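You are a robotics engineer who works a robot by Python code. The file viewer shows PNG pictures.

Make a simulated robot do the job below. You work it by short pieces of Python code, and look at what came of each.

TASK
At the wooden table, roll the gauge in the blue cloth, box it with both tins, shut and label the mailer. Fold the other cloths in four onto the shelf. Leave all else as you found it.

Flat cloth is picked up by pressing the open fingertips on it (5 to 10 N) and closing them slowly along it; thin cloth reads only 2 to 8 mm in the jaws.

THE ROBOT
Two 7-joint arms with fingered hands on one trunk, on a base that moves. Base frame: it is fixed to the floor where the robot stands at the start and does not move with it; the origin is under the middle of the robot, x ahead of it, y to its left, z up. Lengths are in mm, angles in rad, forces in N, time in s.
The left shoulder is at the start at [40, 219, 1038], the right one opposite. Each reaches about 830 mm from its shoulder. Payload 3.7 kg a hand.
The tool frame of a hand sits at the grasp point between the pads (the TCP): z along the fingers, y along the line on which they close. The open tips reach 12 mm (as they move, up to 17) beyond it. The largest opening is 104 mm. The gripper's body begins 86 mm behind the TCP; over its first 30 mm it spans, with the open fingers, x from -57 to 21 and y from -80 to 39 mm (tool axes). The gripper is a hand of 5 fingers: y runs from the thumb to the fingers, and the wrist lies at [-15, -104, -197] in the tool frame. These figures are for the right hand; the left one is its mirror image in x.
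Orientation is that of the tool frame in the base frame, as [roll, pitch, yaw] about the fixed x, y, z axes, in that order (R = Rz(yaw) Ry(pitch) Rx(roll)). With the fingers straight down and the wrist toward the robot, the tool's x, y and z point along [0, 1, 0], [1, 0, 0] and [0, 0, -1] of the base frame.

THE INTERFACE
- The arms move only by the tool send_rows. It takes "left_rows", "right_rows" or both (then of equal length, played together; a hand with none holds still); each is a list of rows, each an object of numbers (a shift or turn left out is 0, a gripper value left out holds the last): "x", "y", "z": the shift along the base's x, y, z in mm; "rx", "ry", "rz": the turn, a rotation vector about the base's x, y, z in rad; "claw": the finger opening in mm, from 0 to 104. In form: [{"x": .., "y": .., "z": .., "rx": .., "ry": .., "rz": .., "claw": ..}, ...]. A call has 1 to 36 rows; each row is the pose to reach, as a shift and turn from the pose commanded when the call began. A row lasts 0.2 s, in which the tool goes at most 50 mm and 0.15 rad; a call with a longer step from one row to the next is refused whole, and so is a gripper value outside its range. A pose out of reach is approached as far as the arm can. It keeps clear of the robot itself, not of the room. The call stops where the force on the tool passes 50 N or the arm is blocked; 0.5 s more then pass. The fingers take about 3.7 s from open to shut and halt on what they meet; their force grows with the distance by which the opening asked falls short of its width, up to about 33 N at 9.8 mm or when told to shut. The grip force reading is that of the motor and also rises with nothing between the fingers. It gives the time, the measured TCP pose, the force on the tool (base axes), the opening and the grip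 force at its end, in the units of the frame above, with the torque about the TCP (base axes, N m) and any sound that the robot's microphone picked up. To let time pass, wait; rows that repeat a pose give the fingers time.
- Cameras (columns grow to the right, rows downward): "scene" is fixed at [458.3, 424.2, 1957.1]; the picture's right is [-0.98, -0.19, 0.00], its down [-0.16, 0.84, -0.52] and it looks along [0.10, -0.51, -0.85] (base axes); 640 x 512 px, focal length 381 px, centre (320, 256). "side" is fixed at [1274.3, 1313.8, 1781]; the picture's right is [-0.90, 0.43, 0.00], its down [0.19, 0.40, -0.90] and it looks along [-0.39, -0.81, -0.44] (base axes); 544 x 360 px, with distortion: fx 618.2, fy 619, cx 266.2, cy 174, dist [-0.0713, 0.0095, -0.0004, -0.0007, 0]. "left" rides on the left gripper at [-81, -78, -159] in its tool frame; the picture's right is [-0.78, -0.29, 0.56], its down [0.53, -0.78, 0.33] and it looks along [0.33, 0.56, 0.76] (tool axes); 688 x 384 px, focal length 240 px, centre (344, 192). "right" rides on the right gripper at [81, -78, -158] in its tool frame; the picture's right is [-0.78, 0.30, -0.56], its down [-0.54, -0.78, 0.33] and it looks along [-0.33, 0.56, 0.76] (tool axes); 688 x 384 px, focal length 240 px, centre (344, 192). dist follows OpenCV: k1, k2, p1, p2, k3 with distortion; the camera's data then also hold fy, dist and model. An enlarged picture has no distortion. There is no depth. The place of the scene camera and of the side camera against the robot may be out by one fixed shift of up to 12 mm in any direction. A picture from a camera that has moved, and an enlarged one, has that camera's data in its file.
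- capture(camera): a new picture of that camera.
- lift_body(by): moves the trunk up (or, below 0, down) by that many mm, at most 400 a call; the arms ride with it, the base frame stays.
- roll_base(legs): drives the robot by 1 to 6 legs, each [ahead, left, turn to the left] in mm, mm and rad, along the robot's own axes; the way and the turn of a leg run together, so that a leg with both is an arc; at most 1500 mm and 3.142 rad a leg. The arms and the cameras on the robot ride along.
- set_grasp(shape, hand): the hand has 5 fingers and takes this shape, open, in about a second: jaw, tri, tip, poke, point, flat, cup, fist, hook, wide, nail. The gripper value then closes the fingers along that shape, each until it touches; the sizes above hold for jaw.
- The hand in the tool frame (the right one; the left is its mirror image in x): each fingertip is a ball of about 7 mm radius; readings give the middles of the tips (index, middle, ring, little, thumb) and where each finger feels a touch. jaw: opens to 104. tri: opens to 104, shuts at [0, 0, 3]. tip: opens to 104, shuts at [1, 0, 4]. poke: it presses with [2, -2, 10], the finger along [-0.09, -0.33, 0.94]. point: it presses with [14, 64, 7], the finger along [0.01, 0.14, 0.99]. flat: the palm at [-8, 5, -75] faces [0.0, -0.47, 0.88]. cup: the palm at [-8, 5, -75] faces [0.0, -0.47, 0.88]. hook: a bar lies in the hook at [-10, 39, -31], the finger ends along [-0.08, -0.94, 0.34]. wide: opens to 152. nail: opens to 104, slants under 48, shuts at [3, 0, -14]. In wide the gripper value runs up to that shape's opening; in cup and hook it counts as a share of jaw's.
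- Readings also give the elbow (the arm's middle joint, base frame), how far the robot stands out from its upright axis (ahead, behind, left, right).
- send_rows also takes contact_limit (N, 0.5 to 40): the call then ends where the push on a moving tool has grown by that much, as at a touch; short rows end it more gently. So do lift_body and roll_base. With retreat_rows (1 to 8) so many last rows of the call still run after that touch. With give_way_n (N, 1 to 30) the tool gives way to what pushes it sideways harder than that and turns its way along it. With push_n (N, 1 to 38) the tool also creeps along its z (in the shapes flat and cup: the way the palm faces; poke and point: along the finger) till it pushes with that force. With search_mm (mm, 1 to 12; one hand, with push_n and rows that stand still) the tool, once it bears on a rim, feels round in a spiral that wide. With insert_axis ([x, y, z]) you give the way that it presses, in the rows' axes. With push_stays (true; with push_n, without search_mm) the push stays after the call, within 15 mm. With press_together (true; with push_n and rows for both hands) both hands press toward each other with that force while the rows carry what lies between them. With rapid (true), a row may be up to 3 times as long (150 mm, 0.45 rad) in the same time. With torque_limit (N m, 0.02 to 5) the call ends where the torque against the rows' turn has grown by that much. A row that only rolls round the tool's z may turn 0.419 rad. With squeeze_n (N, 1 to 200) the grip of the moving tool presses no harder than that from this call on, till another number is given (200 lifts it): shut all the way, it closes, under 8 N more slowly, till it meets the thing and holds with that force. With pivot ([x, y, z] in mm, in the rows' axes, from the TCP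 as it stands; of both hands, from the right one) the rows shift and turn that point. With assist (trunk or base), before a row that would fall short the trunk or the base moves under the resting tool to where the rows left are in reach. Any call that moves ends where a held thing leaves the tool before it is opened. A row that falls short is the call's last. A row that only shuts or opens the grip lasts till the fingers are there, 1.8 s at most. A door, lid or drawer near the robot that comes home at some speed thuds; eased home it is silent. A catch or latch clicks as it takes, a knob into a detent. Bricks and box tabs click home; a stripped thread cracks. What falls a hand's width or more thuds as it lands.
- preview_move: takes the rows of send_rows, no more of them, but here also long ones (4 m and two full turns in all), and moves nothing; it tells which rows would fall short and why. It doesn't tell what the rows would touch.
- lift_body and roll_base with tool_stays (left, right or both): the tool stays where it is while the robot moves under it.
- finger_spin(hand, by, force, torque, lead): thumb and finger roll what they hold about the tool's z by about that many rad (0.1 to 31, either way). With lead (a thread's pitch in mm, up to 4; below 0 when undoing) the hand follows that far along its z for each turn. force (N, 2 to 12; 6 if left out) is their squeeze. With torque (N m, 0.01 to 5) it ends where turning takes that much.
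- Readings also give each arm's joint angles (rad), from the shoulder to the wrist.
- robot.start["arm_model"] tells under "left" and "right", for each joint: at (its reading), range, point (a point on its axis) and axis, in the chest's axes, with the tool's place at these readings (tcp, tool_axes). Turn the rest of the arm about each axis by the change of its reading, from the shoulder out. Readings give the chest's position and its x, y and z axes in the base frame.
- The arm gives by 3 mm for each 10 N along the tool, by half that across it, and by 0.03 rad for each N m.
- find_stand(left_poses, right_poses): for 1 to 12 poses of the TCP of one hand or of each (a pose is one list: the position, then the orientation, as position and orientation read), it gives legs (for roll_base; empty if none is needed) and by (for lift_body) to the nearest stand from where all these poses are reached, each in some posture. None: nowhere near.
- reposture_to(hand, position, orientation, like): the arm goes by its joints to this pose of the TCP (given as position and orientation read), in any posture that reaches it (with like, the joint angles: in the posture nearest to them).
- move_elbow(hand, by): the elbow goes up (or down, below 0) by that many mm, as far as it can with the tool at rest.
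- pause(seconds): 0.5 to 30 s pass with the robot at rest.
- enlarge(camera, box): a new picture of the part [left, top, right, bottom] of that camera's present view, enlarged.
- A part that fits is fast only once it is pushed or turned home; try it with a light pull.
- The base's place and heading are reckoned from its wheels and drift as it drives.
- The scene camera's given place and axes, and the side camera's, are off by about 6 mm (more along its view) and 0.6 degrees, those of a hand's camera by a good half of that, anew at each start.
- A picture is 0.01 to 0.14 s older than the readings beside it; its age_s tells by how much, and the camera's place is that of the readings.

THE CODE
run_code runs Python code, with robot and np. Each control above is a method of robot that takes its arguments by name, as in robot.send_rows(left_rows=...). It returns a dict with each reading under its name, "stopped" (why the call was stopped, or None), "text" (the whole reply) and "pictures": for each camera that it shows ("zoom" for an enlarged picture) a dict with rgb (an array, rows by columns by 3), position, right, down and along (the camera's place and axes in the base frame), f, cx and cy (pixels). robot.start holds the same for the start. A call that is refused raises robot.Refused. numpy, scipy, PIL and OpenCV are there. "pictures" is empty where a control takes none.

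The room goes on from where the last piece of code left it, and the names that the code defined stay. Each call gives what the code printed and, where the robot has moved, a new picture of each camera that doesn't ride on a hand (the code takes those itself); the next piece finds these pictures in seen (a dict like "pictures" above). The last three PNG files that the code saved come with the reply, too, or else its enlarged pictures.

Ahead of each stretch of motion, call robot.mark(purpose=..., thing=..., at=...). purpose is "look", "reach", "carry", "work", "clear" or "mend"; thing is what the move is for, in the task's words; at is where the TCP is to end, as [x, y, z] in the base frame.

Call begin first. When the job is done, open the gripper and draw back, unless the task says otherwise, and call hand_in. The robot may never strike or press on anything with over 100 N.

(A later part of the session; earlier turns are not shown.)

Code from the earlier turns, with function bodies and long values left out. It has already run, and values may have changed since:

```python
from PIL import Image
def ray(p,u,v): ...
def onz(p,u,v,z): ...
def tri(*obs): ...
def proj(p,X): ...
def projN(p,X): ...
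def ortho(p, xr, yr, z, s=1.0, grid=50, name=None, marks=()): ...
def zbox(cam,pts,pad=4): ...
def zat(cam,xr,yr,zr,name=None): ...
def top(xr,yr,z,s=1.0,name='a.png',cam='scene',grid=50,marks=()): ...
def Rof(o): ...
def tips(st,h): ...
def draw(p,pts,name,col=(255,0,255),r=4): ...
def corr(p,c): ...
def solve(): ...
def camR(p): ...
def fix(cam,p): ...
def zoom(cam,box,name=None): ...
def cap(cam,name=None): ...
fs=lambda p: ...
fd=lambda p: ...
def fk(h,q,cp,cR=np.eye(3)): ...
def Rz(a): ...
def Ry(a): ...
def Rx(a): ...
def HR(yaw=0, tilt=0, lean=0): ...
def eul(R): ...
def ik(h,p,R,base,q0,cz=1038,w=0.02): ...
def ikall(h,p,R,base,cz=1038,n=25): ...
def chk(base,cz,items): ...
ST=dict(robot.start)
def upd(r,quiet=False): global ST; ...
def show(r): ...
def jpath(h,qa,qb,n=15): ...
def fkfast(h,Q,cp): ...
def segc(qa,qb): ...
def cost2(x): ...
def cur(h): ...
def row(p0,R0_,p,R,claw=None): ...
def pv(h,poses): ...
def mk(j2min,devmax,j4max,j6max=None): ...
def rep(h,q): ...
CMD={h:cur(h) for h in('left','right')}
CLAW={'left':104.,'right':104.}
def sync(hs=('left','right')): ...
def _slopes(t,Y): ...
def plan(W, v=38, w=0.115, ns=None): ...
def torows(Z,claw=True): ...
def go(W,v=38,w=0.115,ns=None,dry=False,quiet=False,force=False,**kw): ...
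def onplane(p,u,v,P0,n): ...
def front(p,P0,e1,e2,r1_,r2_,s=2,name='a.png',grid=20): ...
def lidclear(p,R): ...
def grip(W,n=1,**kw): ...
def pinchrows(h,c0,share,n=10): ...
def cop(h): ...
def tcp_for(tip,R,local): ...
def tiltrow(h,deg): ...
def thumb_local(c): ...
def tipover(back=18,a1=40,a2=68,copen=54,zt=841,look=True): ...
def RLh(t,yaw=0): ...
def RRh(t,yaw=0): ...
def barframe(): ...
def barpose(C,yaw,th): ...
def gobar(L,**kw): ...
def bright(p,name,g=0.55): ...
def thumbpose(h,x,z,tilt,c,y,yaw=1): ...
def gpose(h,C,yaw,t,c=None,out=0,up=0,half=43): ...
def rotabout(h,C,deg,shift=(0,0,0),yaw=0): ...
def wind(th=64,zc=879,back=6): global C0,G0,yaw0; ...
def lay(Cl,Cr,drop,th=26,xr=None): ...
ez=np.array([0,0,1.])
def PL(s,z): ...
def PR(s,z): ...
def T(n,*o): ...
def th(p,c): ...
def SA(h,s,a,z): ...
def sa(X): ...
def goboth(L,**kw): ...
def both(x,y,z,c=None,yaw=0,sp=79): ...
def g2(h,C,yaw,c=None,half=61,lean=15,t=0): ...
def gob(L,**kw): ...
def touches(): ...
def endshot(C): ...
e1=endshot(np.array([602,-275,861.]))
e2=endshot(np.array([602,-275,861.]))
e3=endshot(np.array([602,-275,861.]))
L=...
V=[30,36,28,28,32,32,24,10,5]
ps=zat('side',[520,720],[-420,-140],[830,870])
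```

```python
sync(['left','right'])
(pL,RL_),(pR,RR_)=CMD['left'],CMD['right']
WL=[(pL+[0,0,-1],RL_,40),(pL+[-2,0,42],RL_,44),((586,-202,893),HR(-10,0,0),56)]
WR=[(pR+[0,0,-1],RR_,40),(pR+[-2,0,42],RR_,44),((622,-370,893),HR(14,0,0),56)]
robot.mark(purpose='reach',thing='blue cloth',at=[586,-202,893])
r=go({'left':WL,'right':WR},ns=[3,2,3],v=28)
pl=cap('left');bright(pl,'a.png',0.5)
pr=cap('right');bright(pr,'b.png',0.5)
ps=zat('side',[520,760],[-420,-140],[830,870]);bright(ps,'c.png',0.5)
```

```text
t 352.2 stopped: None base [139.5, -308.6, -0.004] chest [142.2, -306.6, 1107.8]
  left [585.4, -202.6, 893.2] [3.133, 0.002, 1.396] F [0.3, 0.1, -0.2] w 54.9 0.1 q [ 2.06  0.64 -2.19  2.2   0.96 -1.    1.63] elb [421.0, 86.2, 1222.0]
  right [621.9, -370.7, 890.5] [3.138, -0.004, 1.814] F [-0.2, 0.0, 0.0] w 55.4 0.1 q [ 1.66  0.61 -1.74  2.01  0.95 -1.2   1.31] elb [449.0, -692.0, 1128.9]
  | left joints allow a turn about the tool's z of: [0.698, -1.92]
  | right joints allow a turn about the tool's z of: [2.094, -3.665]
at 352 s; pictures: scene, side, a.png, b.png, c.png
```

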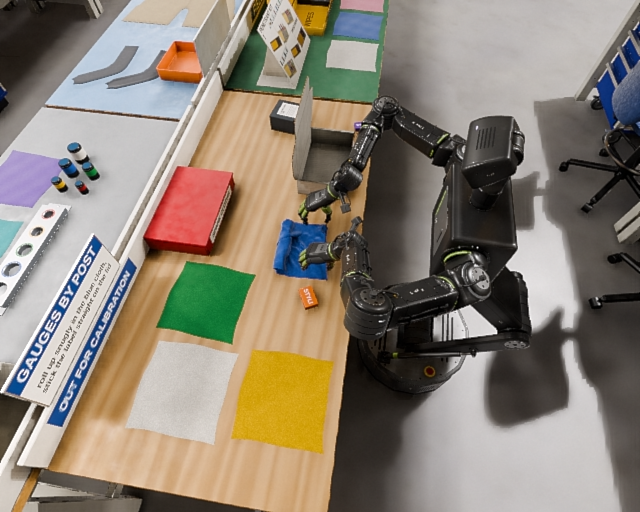

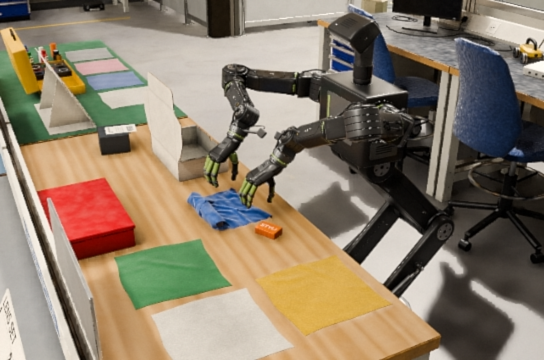

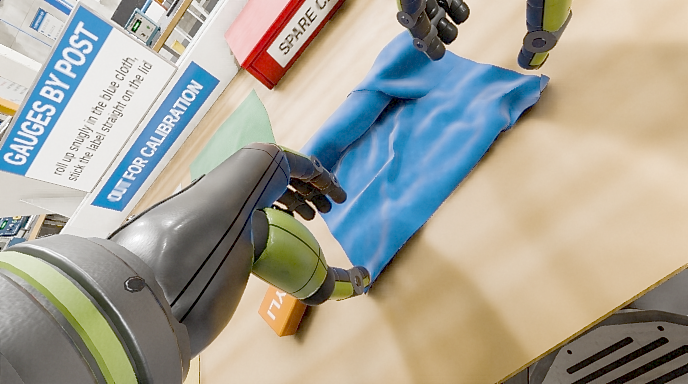

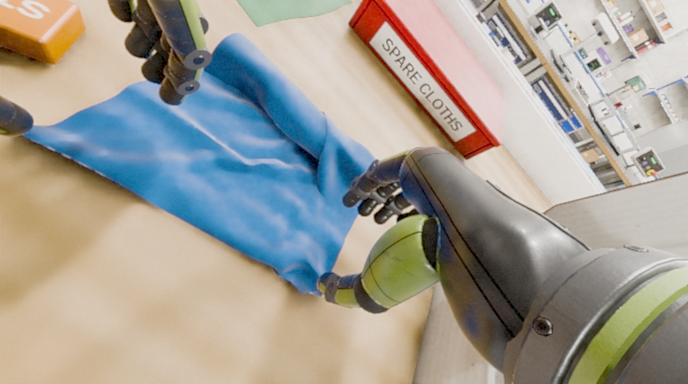

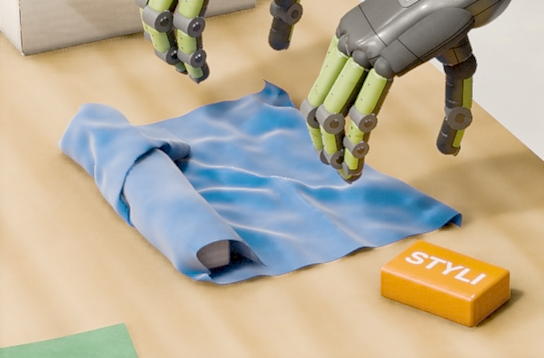

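```python
pl2=zoom('left',[440,50,580,160]);bright(pl2,'a.png',0.5)
pr2=zoom('right',[0,80,180,230]);bright(pr2,'b.png',0.5)
pc=top([500,790],[-440,-120],842,2.4,'c.png')
```

```text
at 352 s; pictures: a.png, b.png, c.png
```

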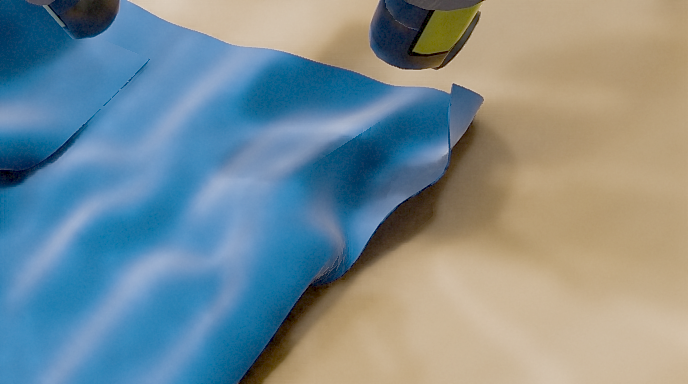

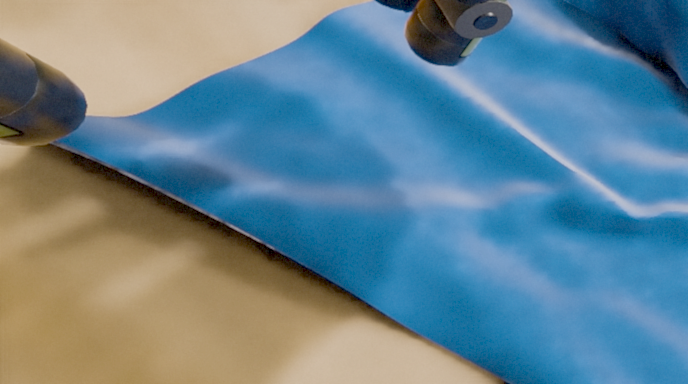

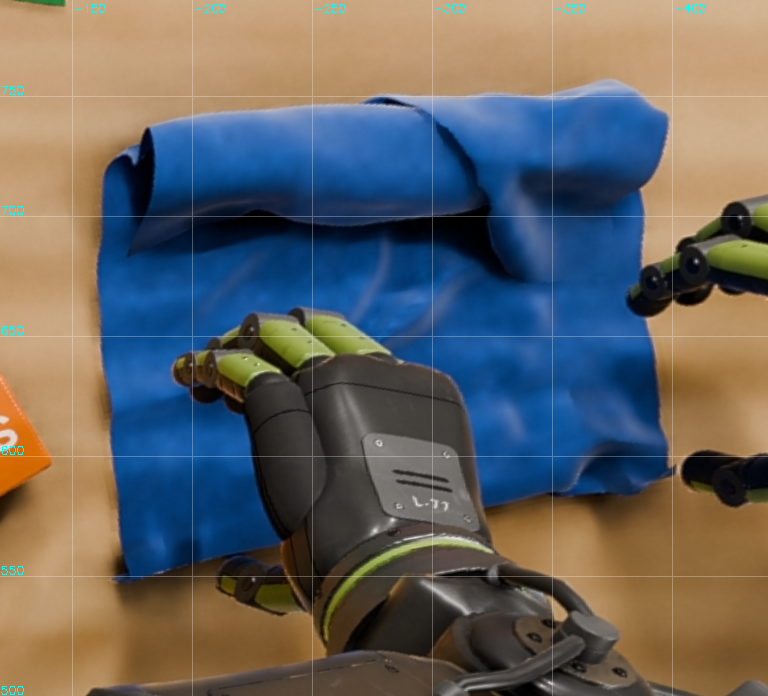

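```python
RL=HR(-14,0.5,0);RR=HR(16,0.5,0);c0=40
pL=tcp_for((566,-198,849),RL,thumb_local(c0));pR=tcp_for((594,-374,849),RR,thumb_local(c0));print(pL,pR)
robot.mark(purpose='reach',thing='blue cloth',at=[float(v) for v in pL])
r=go({'left':[(pL+ez*6,RL,c0)],'right':[(pR+ez*6,RR,c0)]},v=14,ns=[4])
r=go({'left':[(pL+ez*3,RL,c0)],'right':[(pR+ez*3,RR,c0)]},ns=[6],push_n=7)
for h in('left','right'): print(cop(h),tips(ST,h).round(1)[[0,1,2,4]].tolist())
pl=zoom('left',[250,110,560,330]);bright(pl,'a.png',0.5)
pr=zoom('right',[200,130,460,330]);bright(pr,'b.png',0.5)
```

```text
[ 592.71 -204.66  851.56] [ 620.46 -366.41  851.56]
t 354.2 stopped: None base [139.5, -308.6, -0.004] chest [142.4, -306.7, 1105.8]
  left [593.0, -204.8, 857.6] [-3.137, 0.003, 1.327] F [-0.1, -0.2, -0.1] w 40.9 0.1 q [ 1.96  0.63 -2.22  2.15  0.88 -0.93  1.58] elb [432.1, 85.2, 1196.9]
  right [620.4, -366.9, 855.7] [-3.133, -0.004, 1.843] F [0.1, 0.2, 0.3] w 41.4 0.1 q [ 1.61  0.6  -1.79  1.99  0.89 -1.14  1.32] elb [451.9, -688.9, 1112.9]
  | left joints allow a turn about the tool's z of: [0.524, -1.92]
  | right joints allow a turn about the tool's z of: [2.094, -3.665]
t 355.9 stopped: None base [139.5, -308.6, -0.004] chest [140.3, -306.6, 1105.7]
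  left [593.1, -205.8, 852.1] [-3.137, 0.003, 1.325] F [0.1, 0.4, 8.7] w 38.4 0.0 q [ 1.94  0.62 -2.22  2.14  0.86 -0.93  1.59] elb [434.2, 84.1, 1192.0]
  right [620.1, -366.0, 847.8] [-3.136, -0.005, 1.845] F [-0.2, -0.8, 10.2] w 38.9 0.0 q [ 1.59  0.59 -1.8   1.98  0.87 -1.13  1.32] elb [453.0, -686.9, 1107.1]
  | right_touch: [-, -, -, -, [3.9, -32.4, 12.1]]
  | left joints allow a turn about the tool's z of: [0.524, -1.92]
  | right joints allow a turn about the tool's z of: [2.094, -3.665]
('F', array([0.1, 0.4, 8.7]), 'cop along close -15 side 6') [[617.7, -217.8, 848.6], [621.5, -201.3, 847.6], [626.5, -185.6, 852.2], [565.9, -198.4, 849.3]]
('F', array([-0.2, -0.8, 10.2]), 'cop along close -12 side 2') [[643.9, -353.6, 844.1], [649.0, -369.0, 843.7], [654.6, -384.4, 846.5], [592.8, -373.5, 845.3]]
at 356 s; pictures: scene, side, a.png, b.png
```

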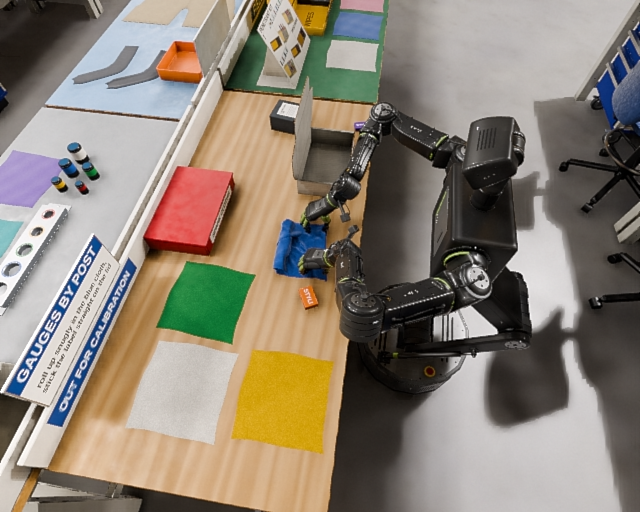

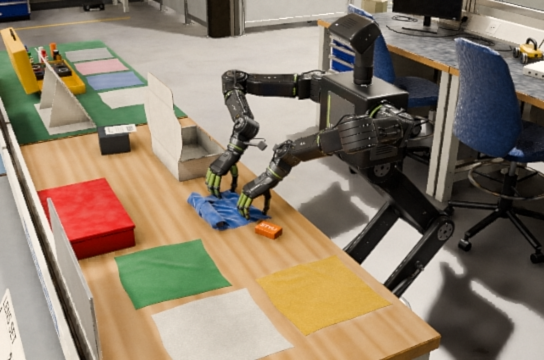

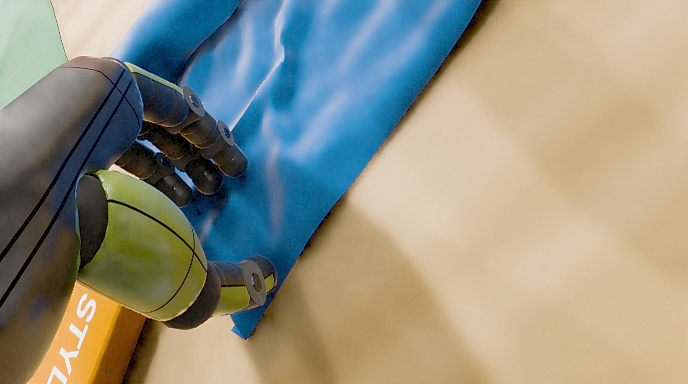

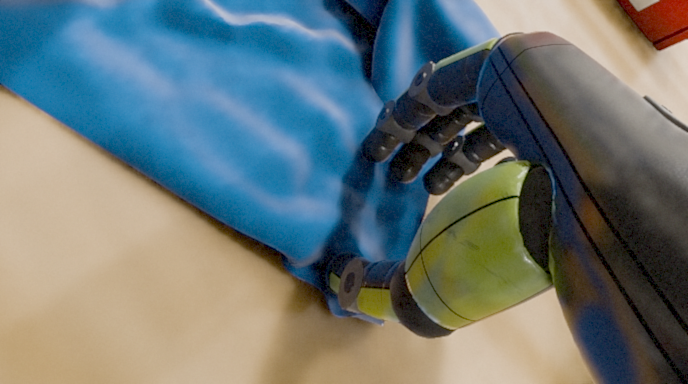

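```python
sync(['left','right'])
robot.mark(purpose='reach',thing='blue cloth',at=[610,-209,851])
r=upd(robot.send_rows(left_rows=pinchrows('left',39,0.45),right_rows=pinchrows('right',39,0.45),push_n=7));sync(['left','right']);CLAW.update(left=0,right=0)
pl=zoom('left',[250,110,560,330]);bright(pl,'a.png',0.5)
pr=zoom('right',[200,130,460,330]);bright(pr,'b.png',0.5)
```

```text
t 358.7 stopped: None base [139.6, -308.6, -0.004] chest [141.2, -306.5, 1105.7]
  left [608.9, -209.8, 851.3] [3.14, 0.007, 1.326] F [-0.9, -1.7, 6.4] w 3.1 33.2 q [ 1.93  0.61 -2.2   2.08  0.88 -0.9   1.56] elb [438.9, 78.9, 1190.1]
  right [636.0, -361.5, 846.3] [3.141, -0.003, 1.847] F [-0.1, 1.9, 7.0] w 2.8 32.8 q [ 1.58  0.56 -1.79  1.92  0.88 -1.11  1.29] elb [456.9, -681.2, 1104.9]
  | left_mean force: [0.66, 1.15, 7.05]
  | left_touch: [[-11.4, 12.4, 12.5], -, -, -, -]
  | right_mean force: [-0.04, -0.79, 7.46]
  | right_touch: [[11.2, 6.8, 10.8], -, -, -, -]
  | left joints allow a turn about the tool's z of: [0.524, -2.094]
  | right joints allow a turn about the tool's z of: [2.269, -3.491]
at 359 s; pictures: scene, side, a.png, b.png
```

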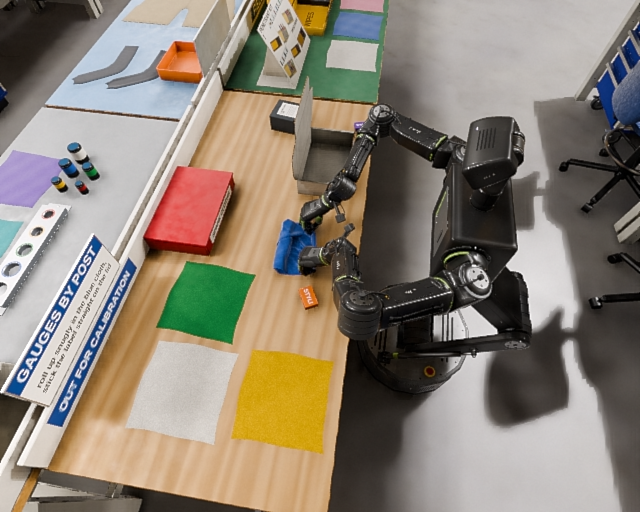

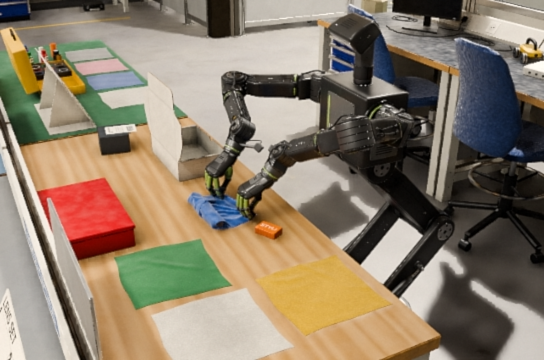

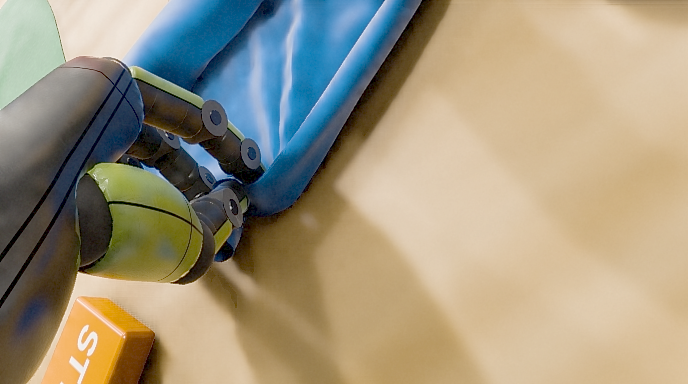

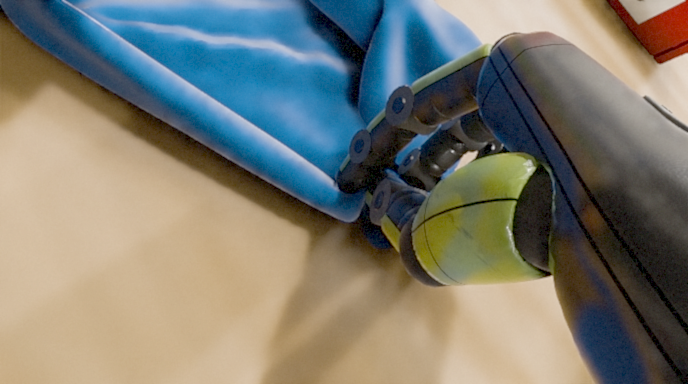

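```python
RL2=HR(-12,5,4);RR2=HR(14,5,-4)
WL=[((628,-209,892),RL,None),((680,-208,930),RL2,None),((735,-207,930),RL2,None),((765,-206,895),RL2,None),((771,-206,880),RL2,None)]
WR=[((650,-362,878),RR,None),((690,-363,910),RR2,None),((730,-364,912),RR2,None),((755,-365,896),RR2,None),((764,-365,887),RR2,None)]
robot.mark(purpose='work',thing='blue cloth',at=[771,-206,880])
r=go({'left':WL,'right':WR},v=[14,18,18,14,7])
pl=zoom('left',[250,110,560,330]);bright(pl,'a.png',0.5)
pr=zoom('right',[150,110,460,330]);bright(pr,'b.png',0.5)
ps=zat('side',[660,820],[-400,-150],[830,900]);bright(ps,'c.png',0.5)
```

```text
t 363.3 stopped: None base [139.5, -308.6, -0.004] chest [143.7, -306.3, 1108.0]
  left [770.7, -205.2, 875.8] [-3.051, 0.066, 1.369] F [-0.2, -0.8, 0.1] w 2.5 32.7 q [ 1.82  0.4  -2.1   1.28  1.58 -0.76  0.77] elb [473.9, 19.0, 1170.8]
  right [763.9, -365.4, 882.8] [-3.047, -0.066, 1.811] F [-0.8, 0.8, 0.2] w 1.1 32.9 q [ 1.6   0.37 -1.68  1.25  1.31 -1.01  0.76] elb [480.9, -623.9, 1115.1]
  | left joints allow a turn about the tool's z of: [1.222, -1.571]
  | right joints allow a turn about the tool's z of: [1.396, -1.222]
at 363 s; pictures: scene, side, a.png, b.png, c.png
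```

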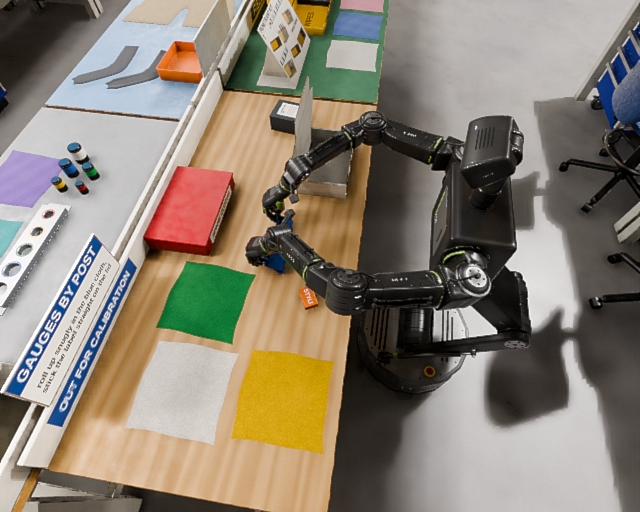

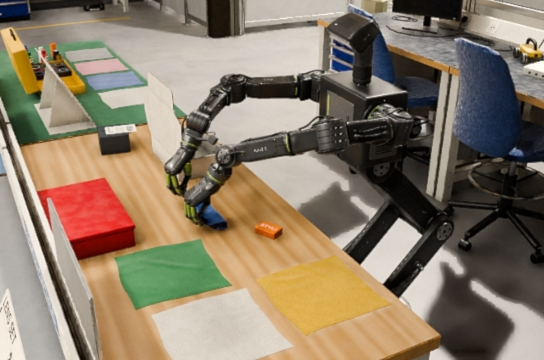

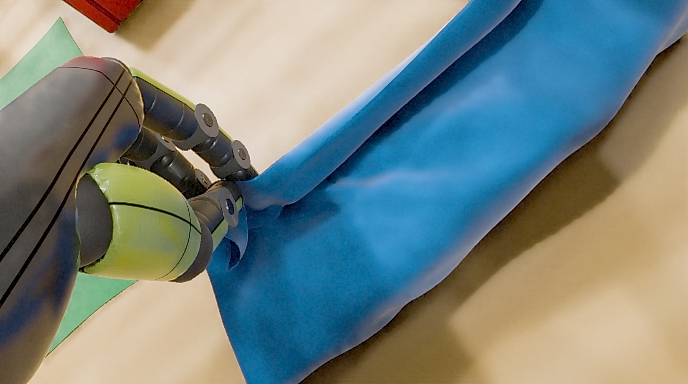

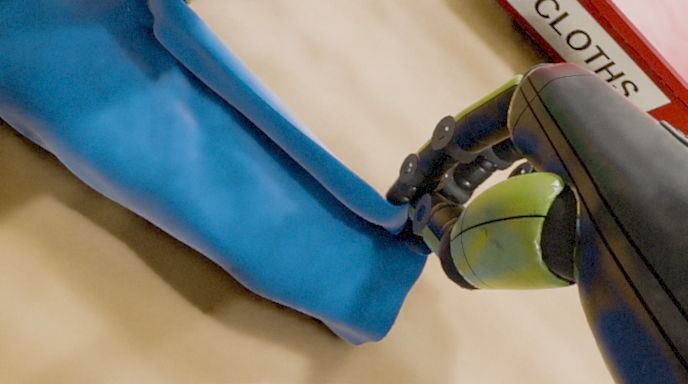

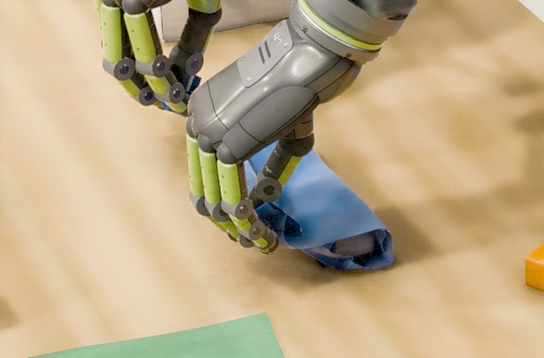

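```python
e=endshot(np.array([730,-265,858.]));bright(e,'a.png',0.4)
ortho(pl,[660,800],[-400,-160],858,3.0,20,'b.png');ortho(pr,[660,800],[-400,-160],858,3.0,20,'c.png');
```

```text
at 363 s; pictures: a.png, b.png, c.png
```

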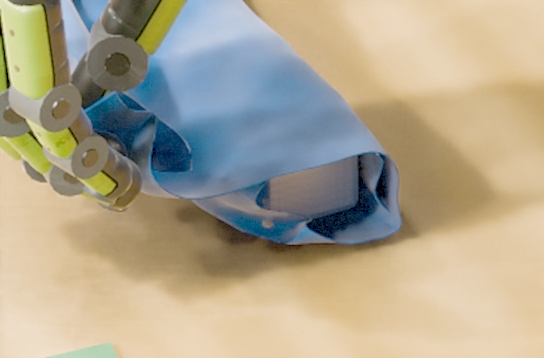

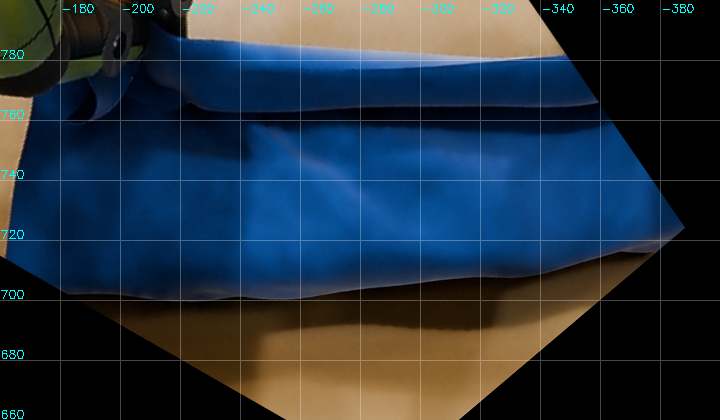

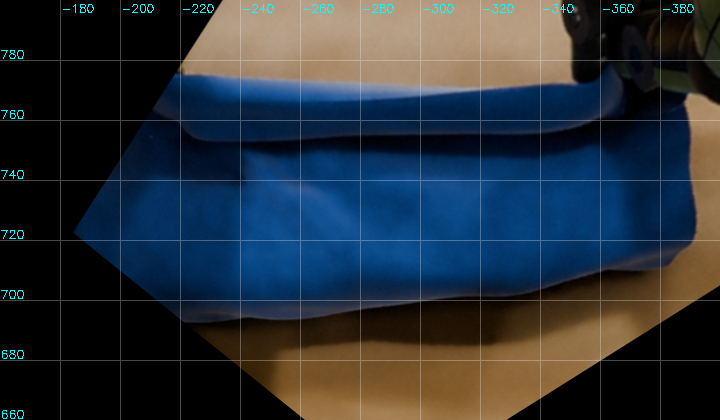

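```python
robot.mark(purpose='work',thing='blue cloth',at=[788,-206,866])
r=go({'left':[((788,-206,866),RL2,None)],'right':[((772,-365,874),RR2,None)]},v=6)
e=endshot(np.array([730,-265,858.]));bright(e,'a.png',0.4)
robot.mark(purpose='clear',thing='blue cloth',at=[835,-206,862])
r=go({'left':[((795,-206,861),RL2,14),((840,-206,859),RL2,20),((838,-208,900),RL2,34)],'right':[((780,-365,866),RR2,14),((826,-363,859),RR2,20),((824,-358,900),RR2,34)]},v=[4,10,20],ns=[3,1,1])
pl=cap('left');bright(pl,'b.png',0.5)
ps=zat('side',[660,840],[-400,-150],[830,900]);bright(ps,'c.png',0.5)
```

```text
t 364.5 stopped: None base [139.5, -308.6, -0.004] chest [143.7, -306.4, 1108.0]
  left [787.7, -205.7, 862.2] [-3.049, 0.066, 1.369] F [-0.9, -0.8, 0.6] w 2.5 33.1 q [ 1.76  0.36 -2.08  1.17  1.61 -0.75  0.7 ] elb [481.0, 6.8, 1155.0]
  right [771.5, -365.6, 869.6] [-3.047, -0.068, 1.81] F [-0.6, 0.9, 0.4] w 1.1 32.8 q [ 1.57  0.35 -1.68  1.2   1.3  -0.99  0.73] elb [482.9, -618.0, 1106.1]
  | left joints allow a turn about the tool's z of: [1.047, -1.396]
  | right joints allow a turn about the tool's z of: [1.396, -1.047]
t 368.0 stopped: None base [139.5, -308.6, -0.004] chest [144.1, -306.4, 1106.7]
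  left [836.7, -207.8, 896.8] [-3.049, 0.066, 1.369] F [0.2, -0.2, -0.1] w 31.4 0.1 q [ 1.71  0.22 -1.98  0.79  1.79 -0.87  0.39] elb [492.1, -37.1, 1144.1]
  right [823.8, -358.9, 895.7] [-3.046, -0.066, 1.809] F [-0.2, 0.2, 0.0] w 34.7 0.0 q [ 1.58  0.17 -1.62  0.8   1.44 -1.01  0.46] elb [495.1, -562.1, 1111.0]
  | left joints allow a turn about the tool's z of: [0.524, -0.873]
  | right joints allow a turn about the tool's z of: [0.873, -0.524]
at 368 s; pictures: scene, side, a.png, b.png, c.png
```

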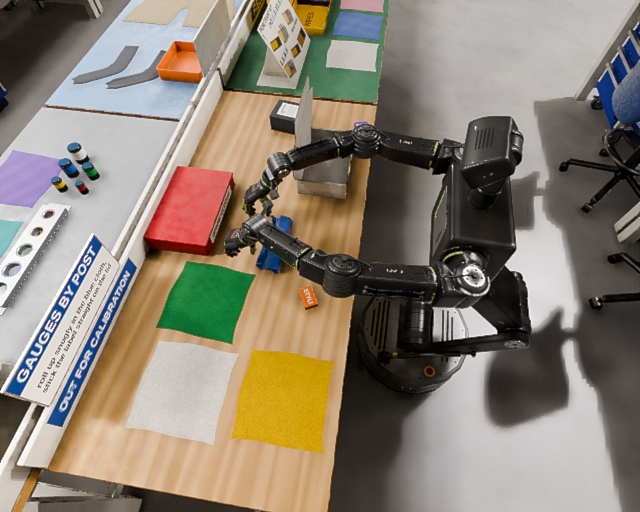

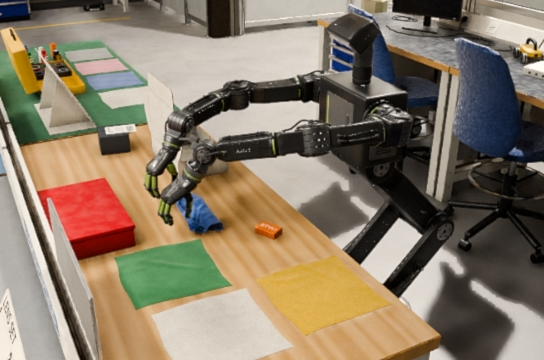

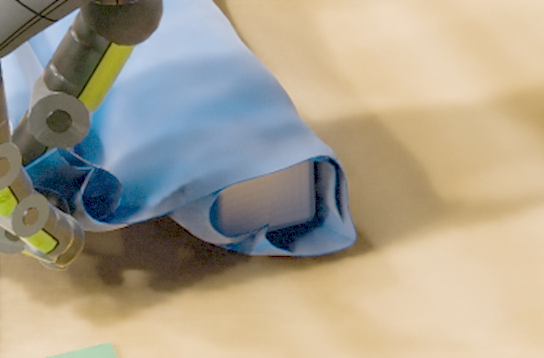

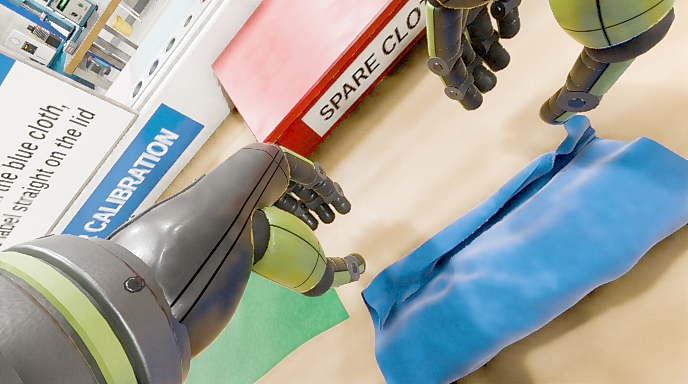

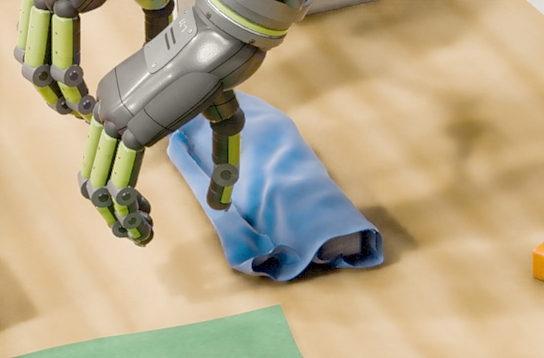

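```python
e=endshot(np.array([735,-265,858.]));bright(e,'a.png',0.4)
pc=top([660,840],[-420,-140],868,3.0,'b.png',grid=20)
pr=cap('right');bright(pr,'c.png',0.5)
```

```text
at 368 s; pictures: a.png, b.png, c.png
```

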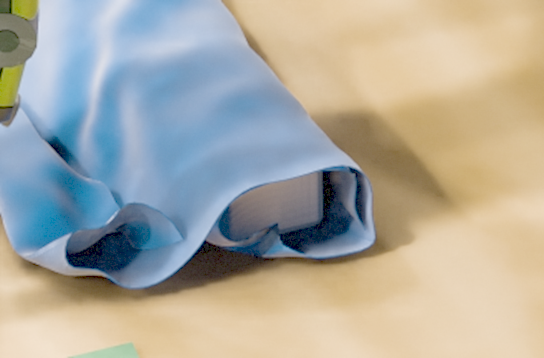

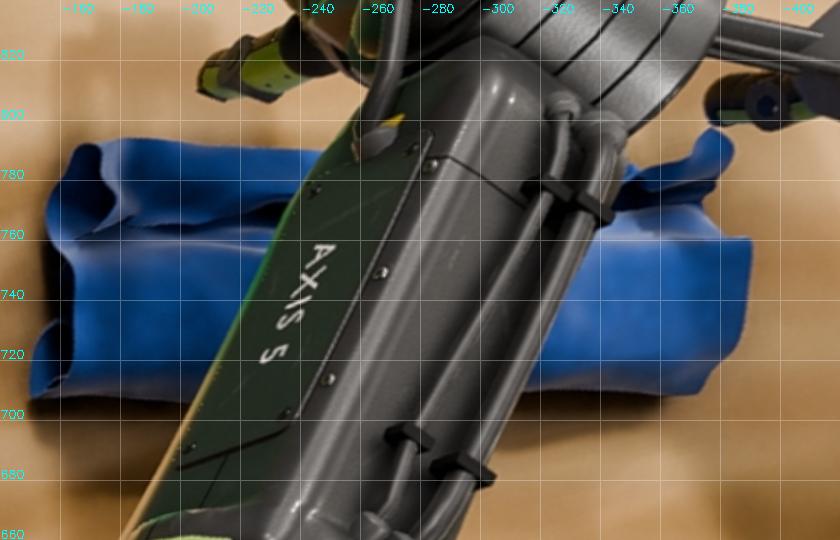

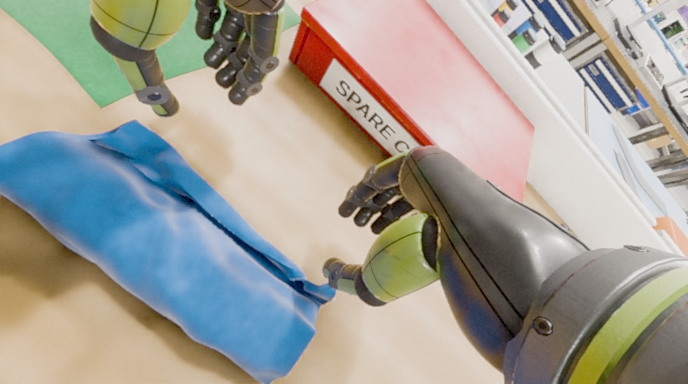

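```python
print('gauge rear-bottom-left',onz(e,322,222,843).round(1))
CG=np.array([733,-280,0.]);gy=0.8
robot.mark(purpose='reach',thing='gauge',at=[733,-218,858])
r=gob([((770,-280,915),gy,0,42),(CG+ez*900,gy,0,45),(CG+ez*882,gy,0,45)],v=[25,16,10])
pl=zoom('left',[250,110,560,330]);bright(pl,'b.png',0.5)
pr=zoom('right',[150,110,460,330]);bright(pr,'c.png',0.5)
e=endshot(np.array([735,-265,865.]));bright(e,'a.png',0.4)
```

```text
gauge rear-bottom-left [ 720.2 -182.   843. ]
t 370.8 stopped: None base [139.5, -308.6, -0.004] chest [143.2, -306.4, 1107.4]
  left [731.1, -217.5, 878.3] [-3.138, 0.257, 1.587] F [0.3, -0.2, 0.4] w 43.4 0.1 q [ 1.87  0.53 -2.14  1.62  1.17 -0.7   1.48] elb [453.9, 56.8, 1180.0]
  right [733.3, -342.9, 877.8] [-3.131, -0.264, 1.587] F [-0.3, 0.1, 0.0] w 43.1 0.1 q [ 1.58  0.48 -1.71  1.54  1.05 -0.95  1.34] elb [470.1, -654.0, 1106.9]
  | left joints allow a turn about the tool's z of: [0.349, -1.92]
  | right joints allow a turn about the tool's z of: [1.745, -1.92]
at 371 s; pictures: scene, side, b.png, c.png, a.png
```

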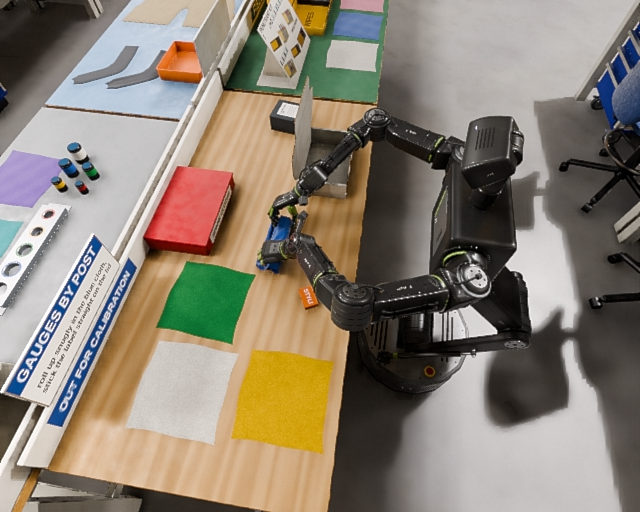

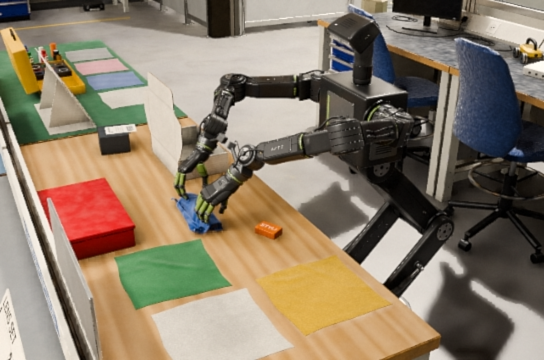

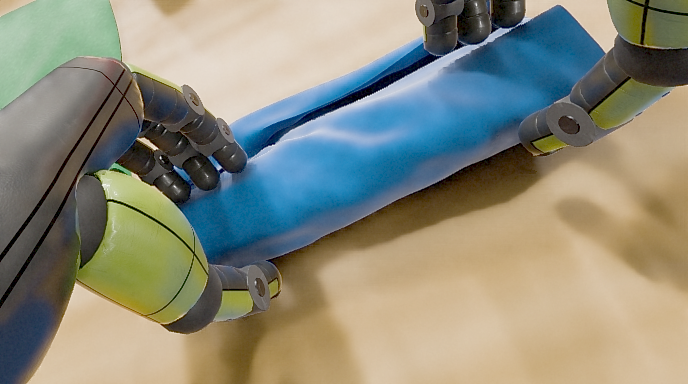

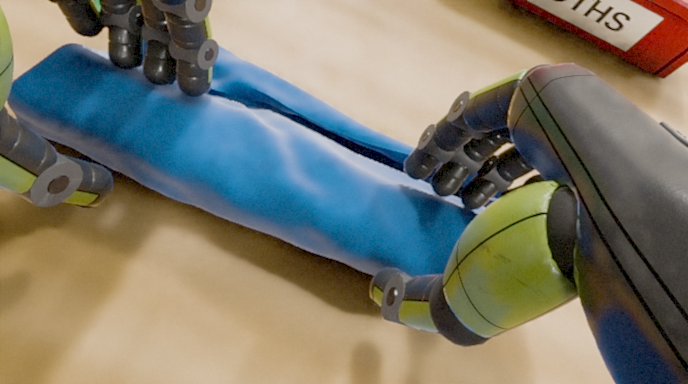

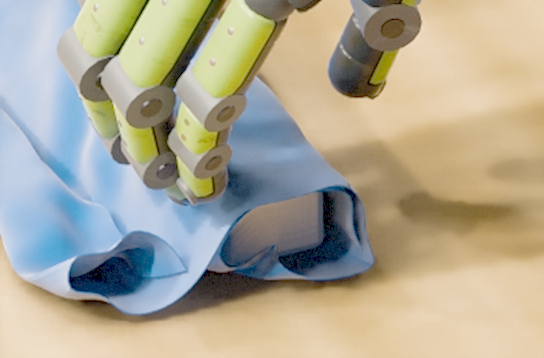

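```python
CG=np.array([737,-280,0.])
r=gob([(CG+ez*872,gy,0,45),(CG+ez*860.5,gy,0,45)],v=[7,6],contact_limit=8)
assert not r['stopped']
r=gob([(CG+ez*860.5,gy,0,0)],ns=[5]);touches()
pl=zoom('left',[250,110,560,330]);bright(pl,'b.png',0.5)
pr=zoom('right',[150,110,460,330]);bright(pr,'c.png',0.5)
e=endshot(np.array([735,-265,858.]));bright(e,'a.png',0.4)
```

```text
t 372.1 stopped: None base [139.5, -308.6, -0.004] chest [143.2, -306.4, 1107.4]
  left [735.4, -217.6, 857.5] [-3.14, 0.255, 1.587] F [0.3, -0.1, 2.4] w 44.0 0.1 q [ 1.82  0.52 -2.14  1.59  1.12 -0.67  1.5 ] elb [460.1, 53.9, 1166.1]
  right [736.8, -342.4, 855.8] [-3.131, -0.264, 1.589] F [-0.1, -0.2, 0.2] w 43.1 0.1 q [ 1.53  0.46 -1.72  1.51  1.02 -0.92  1.34] elb [471.1, -651.0, 1094.0]
  | left joints allow a turn about the tool's z of: [0.349, -1.92]
  | right joints allow a turn about the tool's z of: [1.745, -0.524]
t 374.1 stopped: None base [139.5, -308.6, -0.004] chest [142.2, -306.5, 1107.1]
  left [734.7, -217.1, 858.1] [-3.14, 0.255, 1.585] F [-0.9, 2.0, 3.9] w 22.7 33.4 q [ 1.82  0.52 -2.14  1.59  1.12 -0.67  1.5 ] elb [458.8, 54.0, 1166.2]
  right [737.3, -343.8, 858.2] [-3.131, -0.264, 1.589] F [1.9, -2.5, 3.2] w 24.9 33.4 q [ 1.54  0.46 -1.72  1.5   1.02 -0.92  1.33] elb [471.1, -650.9, 1095.2]
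  | left_mean force: [0.37, 0.67, 3.09]
  | left_touch: [[-7.0, 16.3, 4.6], -, -, -, [0.0, -14.1, 3.2]]
  | right_mean force: [0.45, -0.91, 2.03]
  | right_touch: [[7.7, 16.5, 4.3], [-10.9, 19.6, 5.6], -, -, [1.0, -12.1, 2.4]]
  | left joints allow a turn about the tool's z of: [0.349, -1.92]
  | right joints allow a turn about the tool's z of: [1.745, -0.524]
left [[751.1, -224.8, 855.4], [720.6, -218.1, 855.0]]
right [[753.6, -334.9, 855.9], [757.0, -352.4, 849.7], [725.1, -342.5, 856.3]]
at 375 s; pictures: scene, side, b.png, c.png, a.png
```

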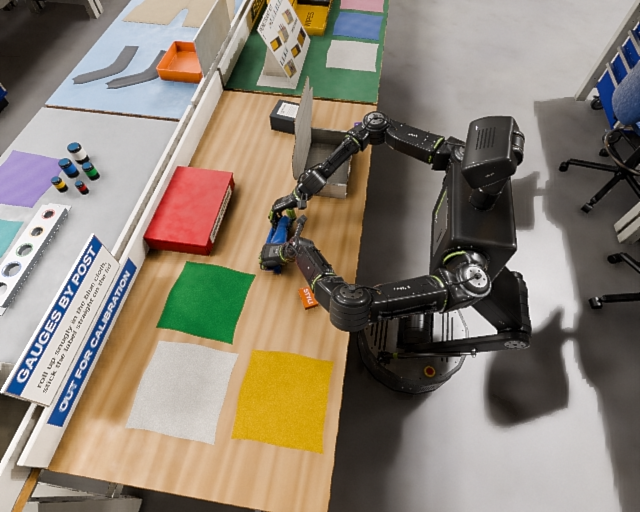

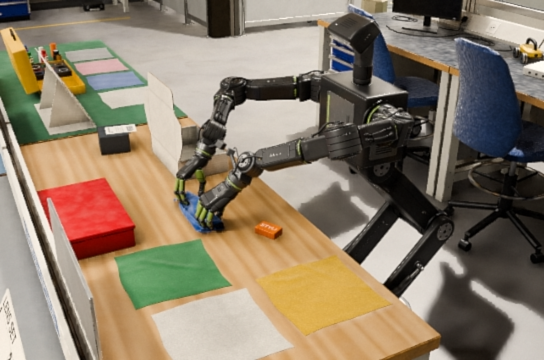

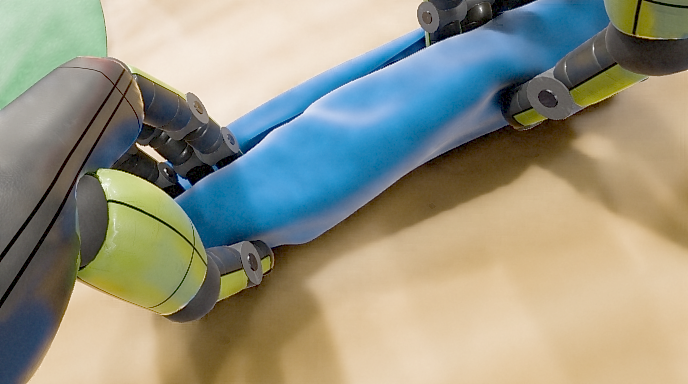

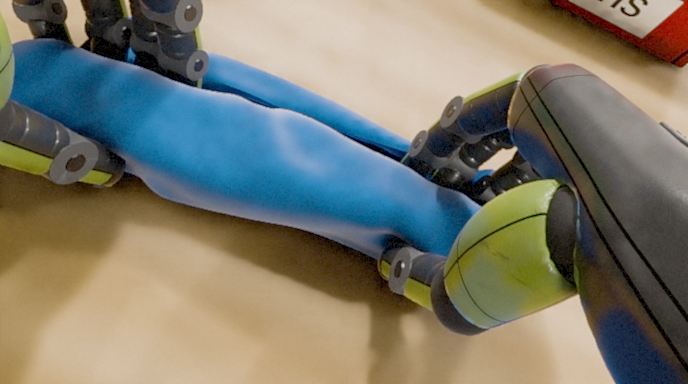

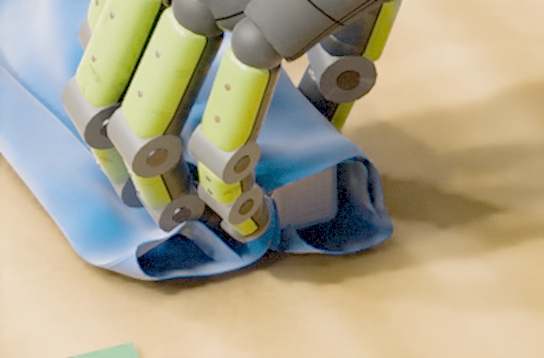

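```python
def base_now(): return np.array(ST['robot x, y, heading'],float)
def drive(legs,**kw):
    b0=base_now();r=upd(robot.roll_base(legs=legs,**kw));b1=base_now()
    if 'tool_stays' in kw: sync(['left','right']);return r
    Q=Rz(np.degrees(b1[2]-b0[2]))
    for h in CMD:
        p,R=CMD[h];CMD[h]=(Q@(p-np.r_[b0[:2],0])+np.r_[b1[:2],0],Q@R)
    return r
robot.mark(purpose='carry',thing='gauge',at=[650,-620,860])
r=gob([((733,-280,895),gy,0),((670,-285,975),1.5,0),((612,-300,1002),1.9,0)],v=[14,26,24]);touches()
assert not r['stopped']
r=drive([[0,-195,0]]);touches()
assert not r['stopped']
r=gob([((607,-600,1002),1.9,0),((604,-682,990),1.9,0)],v=[32,26]);touches()
pl=cap('left');bright(pl,'a.png',0.7)
pr=cap('right');bright(pr,'b.png',0.7)
ps=zat('side',[540,740],[-830,-520],[840,1020]);bright(ps,'c.png',0.6)
```

```text
t 377.1 stopped: None base [139.5, -308.6, -0.004] chest [142.3, -306.8, 1106.7]
  left [608.0, -237.6, 997.8] [3.141, 0.26, 1.594] F [-2.0, 0.9, -2.2] w 21.6 32.7 q [ 2.21  0.66 -2.04  2.1   1.31 -0.98  1.67] elb [397.0, 90.9, 1257.0]
  right [613.8, -364.2, 997.7] [-3.127, -0.265, 1.597] F [2.4, -1.0, -1.9] w 20.2 32.5 q [ 1.84  0.69 -1.61  2.04  1.23 -1.23  1.5 ] elb [426.9, -714.1, 1175.0]
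  | left_touch: [[-0.8, 15.3, 4.5], -, -, -, [1.2, -14.3, 3.4]]
  | right_touch: [[10.5, 16.5, 5.0], -, -, -, [2.0, -14.4, 2.6]]
  | left joints allow a turn about the tool's z of: [3.84, -2.443]
  | right joints allow a turn about the tool's z of: [2.443, -3.84]
left [[623.3, -239.2, 993.7], [593.7, -237.6, 994.2]]
right [[629.9, -352.3, 995.4], [599.3, -362.0, 995.9]]
t 379.2 stopped: None base [138.0, -510.8, -0.006] chest [142.3, -509.7, 1106.8]
  left [608.7, -442.2, 997.7] [-3.138, 0.253, 1.591] F [-1.2, 0.4, -2.0] w 21.3 33.0 q [ 2.21  0.65 -2.04  2.09  1.31 -0.98  1.67] elb [399.0, -113.0, 1256.9]
  right [612.9, -568.2, 997.7] [-3.127, -0.267, 1.597] F [1.5, -0.9, -1.7] w 19.6 32.8 q [ 1.84  0.69 -1.61  2.04  1.23 -1.23  1.5 ] elb [424.1, -916.8, 1174.2]
  | left_touch: [[-1.1, 16.0, 4.2], -, -, -, [1.2, -13.3, 3.1]]
  | right_touch: [[7.0, 16.6, 4.6], [-11.6, 18.7, 4.3], -, -, [0.7, -12.7, 2.7]]
left [[624.7, -444.0, 993.9], [595.4, -442.1, 994.4]]
right [[629.2, -559.7, 994.9], [631.8, -577.7, 990.2], [600.1, -567.2, 995.5]]
t 381.3 stopped: None base [138.0, -510.8, -0.006] chest [141.9, -510.9, 1106.9]
  left [601.5, -621.4, 985.9] [-3.14, 0.253, 1.59] F [-1.6, -1.3, -2.0] w 21.3 33.1 q [ 2.11  0.1  -1.91  1.78  1.33 -1.07  1.92] elb [458.0, -280.0, 1263.9]
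  right [606.3, -746.5, 985.8] [-3.125, -0.271, 1.596] F [1.7, 1.4, -1.9] w 19.0 32.8 q [ 1.78  1.22 -1.58  2.08  1.4  -1.1   0.98] elb [300.0, -1020.0, 1133.9]
  | left_touch: [[-1.1, 15.5, 4.4], -, -, -, [1.6, -13.8, 3.1]]
  | right_touch: [[6.5, 16.5, 5.0], [-11.0, 17.7, 4.8], -, -, [0.5, -13.0, 3.0]]
  | left joints allow a turn about the tool's z of: [0.873, -1.745]
  | right joints allow a turn about the tool's z of: [2.618, -3.491]
left [[617.0, -623.3, 981.9], [587.7, -620.9, 982.5]]
right [[622.5, -738.4, 982.5], [624.1, -755.3, 977.9], [593.2, -745.6, 983.3]]
at 382 s; pictures: scene, side, a.png, b.png, c.png
```

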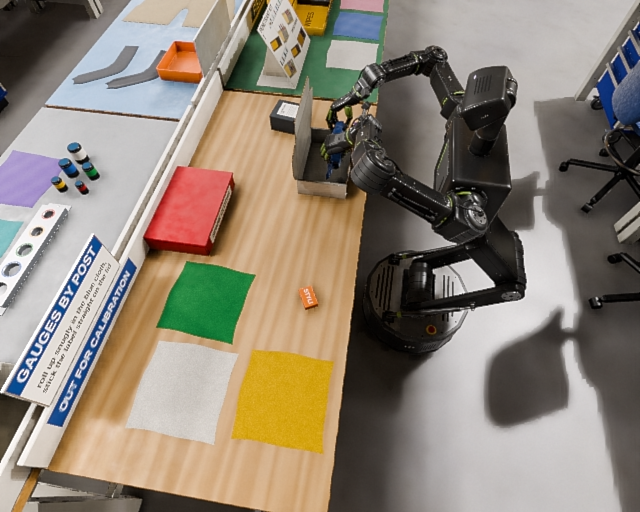

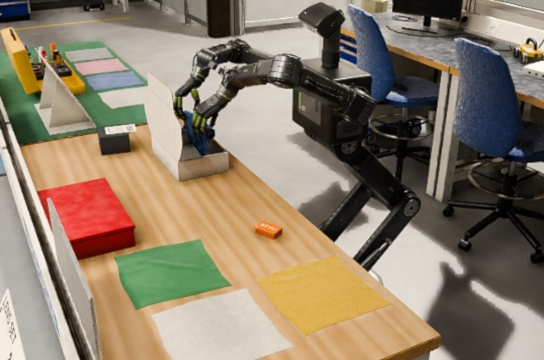

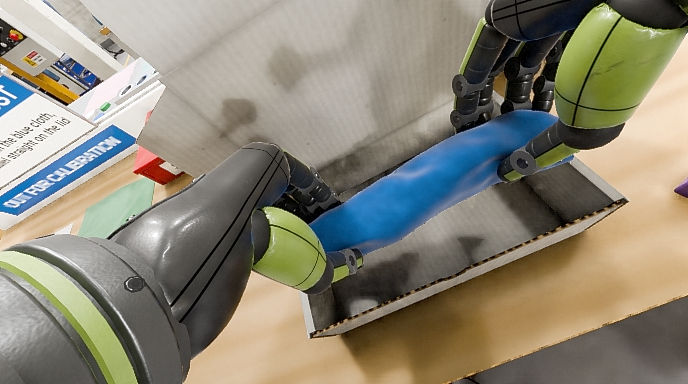

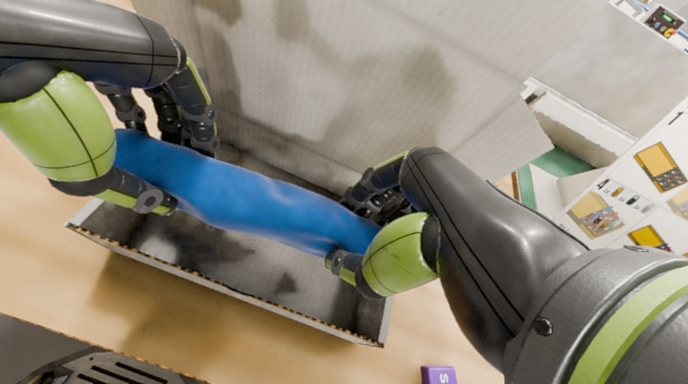

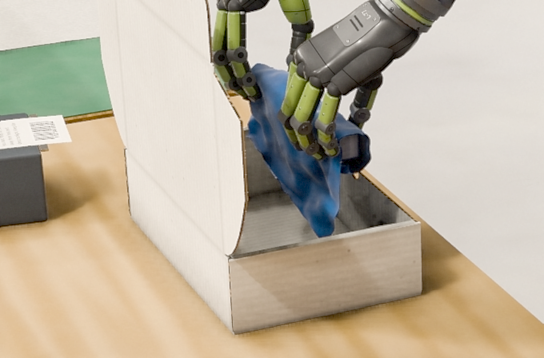

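```python
print('L cam FL',onz(pl,309,337,916).round(1),'FR',onz(pl,627,201,916).round(1),'inner L',onz(pl,315,330,916).round(1),'inner R',onz(pl,613,201,916).round(1))
print('R cam FL',onz(pr,65,224,916).round(1),'FR',onz(pr,384,347,916).round(1),'inner L',onz(pr,80,227,916).round(1),'inner R',onz(pr,377,339,916).round(1))
T('FL',(pl,309,337),(pr,65,224));T('FR',(pl,627,201),(pr,384,347))
for uv in [(326,237),(258,140)]:
    o,d=ray(ps,*uv);print('tail',(o+d*(618-o[0])/d[0]).round(),(o+d*(-562-o[1])/d[1]).round())
tp=tips(ST,'left');print('little told',tp[3].round(),'seen at',onz(ps,331,151,tp[3][2]).round(), proj(ps,tp[3]).round(),proj(ps,tp[4]).round())
pc=top([520,760],[-860,-500],916,2.0,'a.png',grid=20)
```

```text
L cam FL [ 548.2 -541.2  916. ] FR [ 557.8 -839.9  916. ] inner L [ 552.  -548.8  916. ] inner R [ 561.7 -832.4  916. ]
R cam FL [ 540.9 -540.1  916. ] FR [ 553.5 -830.4  916. ] inner L [ 543.2 -550.1  916. ] inner R [ 557.2 -821.7  916. ]
FL [ 543. -554.  938.] [3.1, 3.1] dist from pinch 448
FR [ 550. -808.  960.] [0.8, 0.8] dist from pinch 669
tail [ 618. -580.  896.] [ 624. -562.  904.]
tail [ 618. -771.  924.] [ 684. -562. 1010.]
little told [ 616. -576.  987.] seen at [ 615. -564.  987.] [325. 147.] [345. 127.]
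at 385 s; pictures: a.png
```

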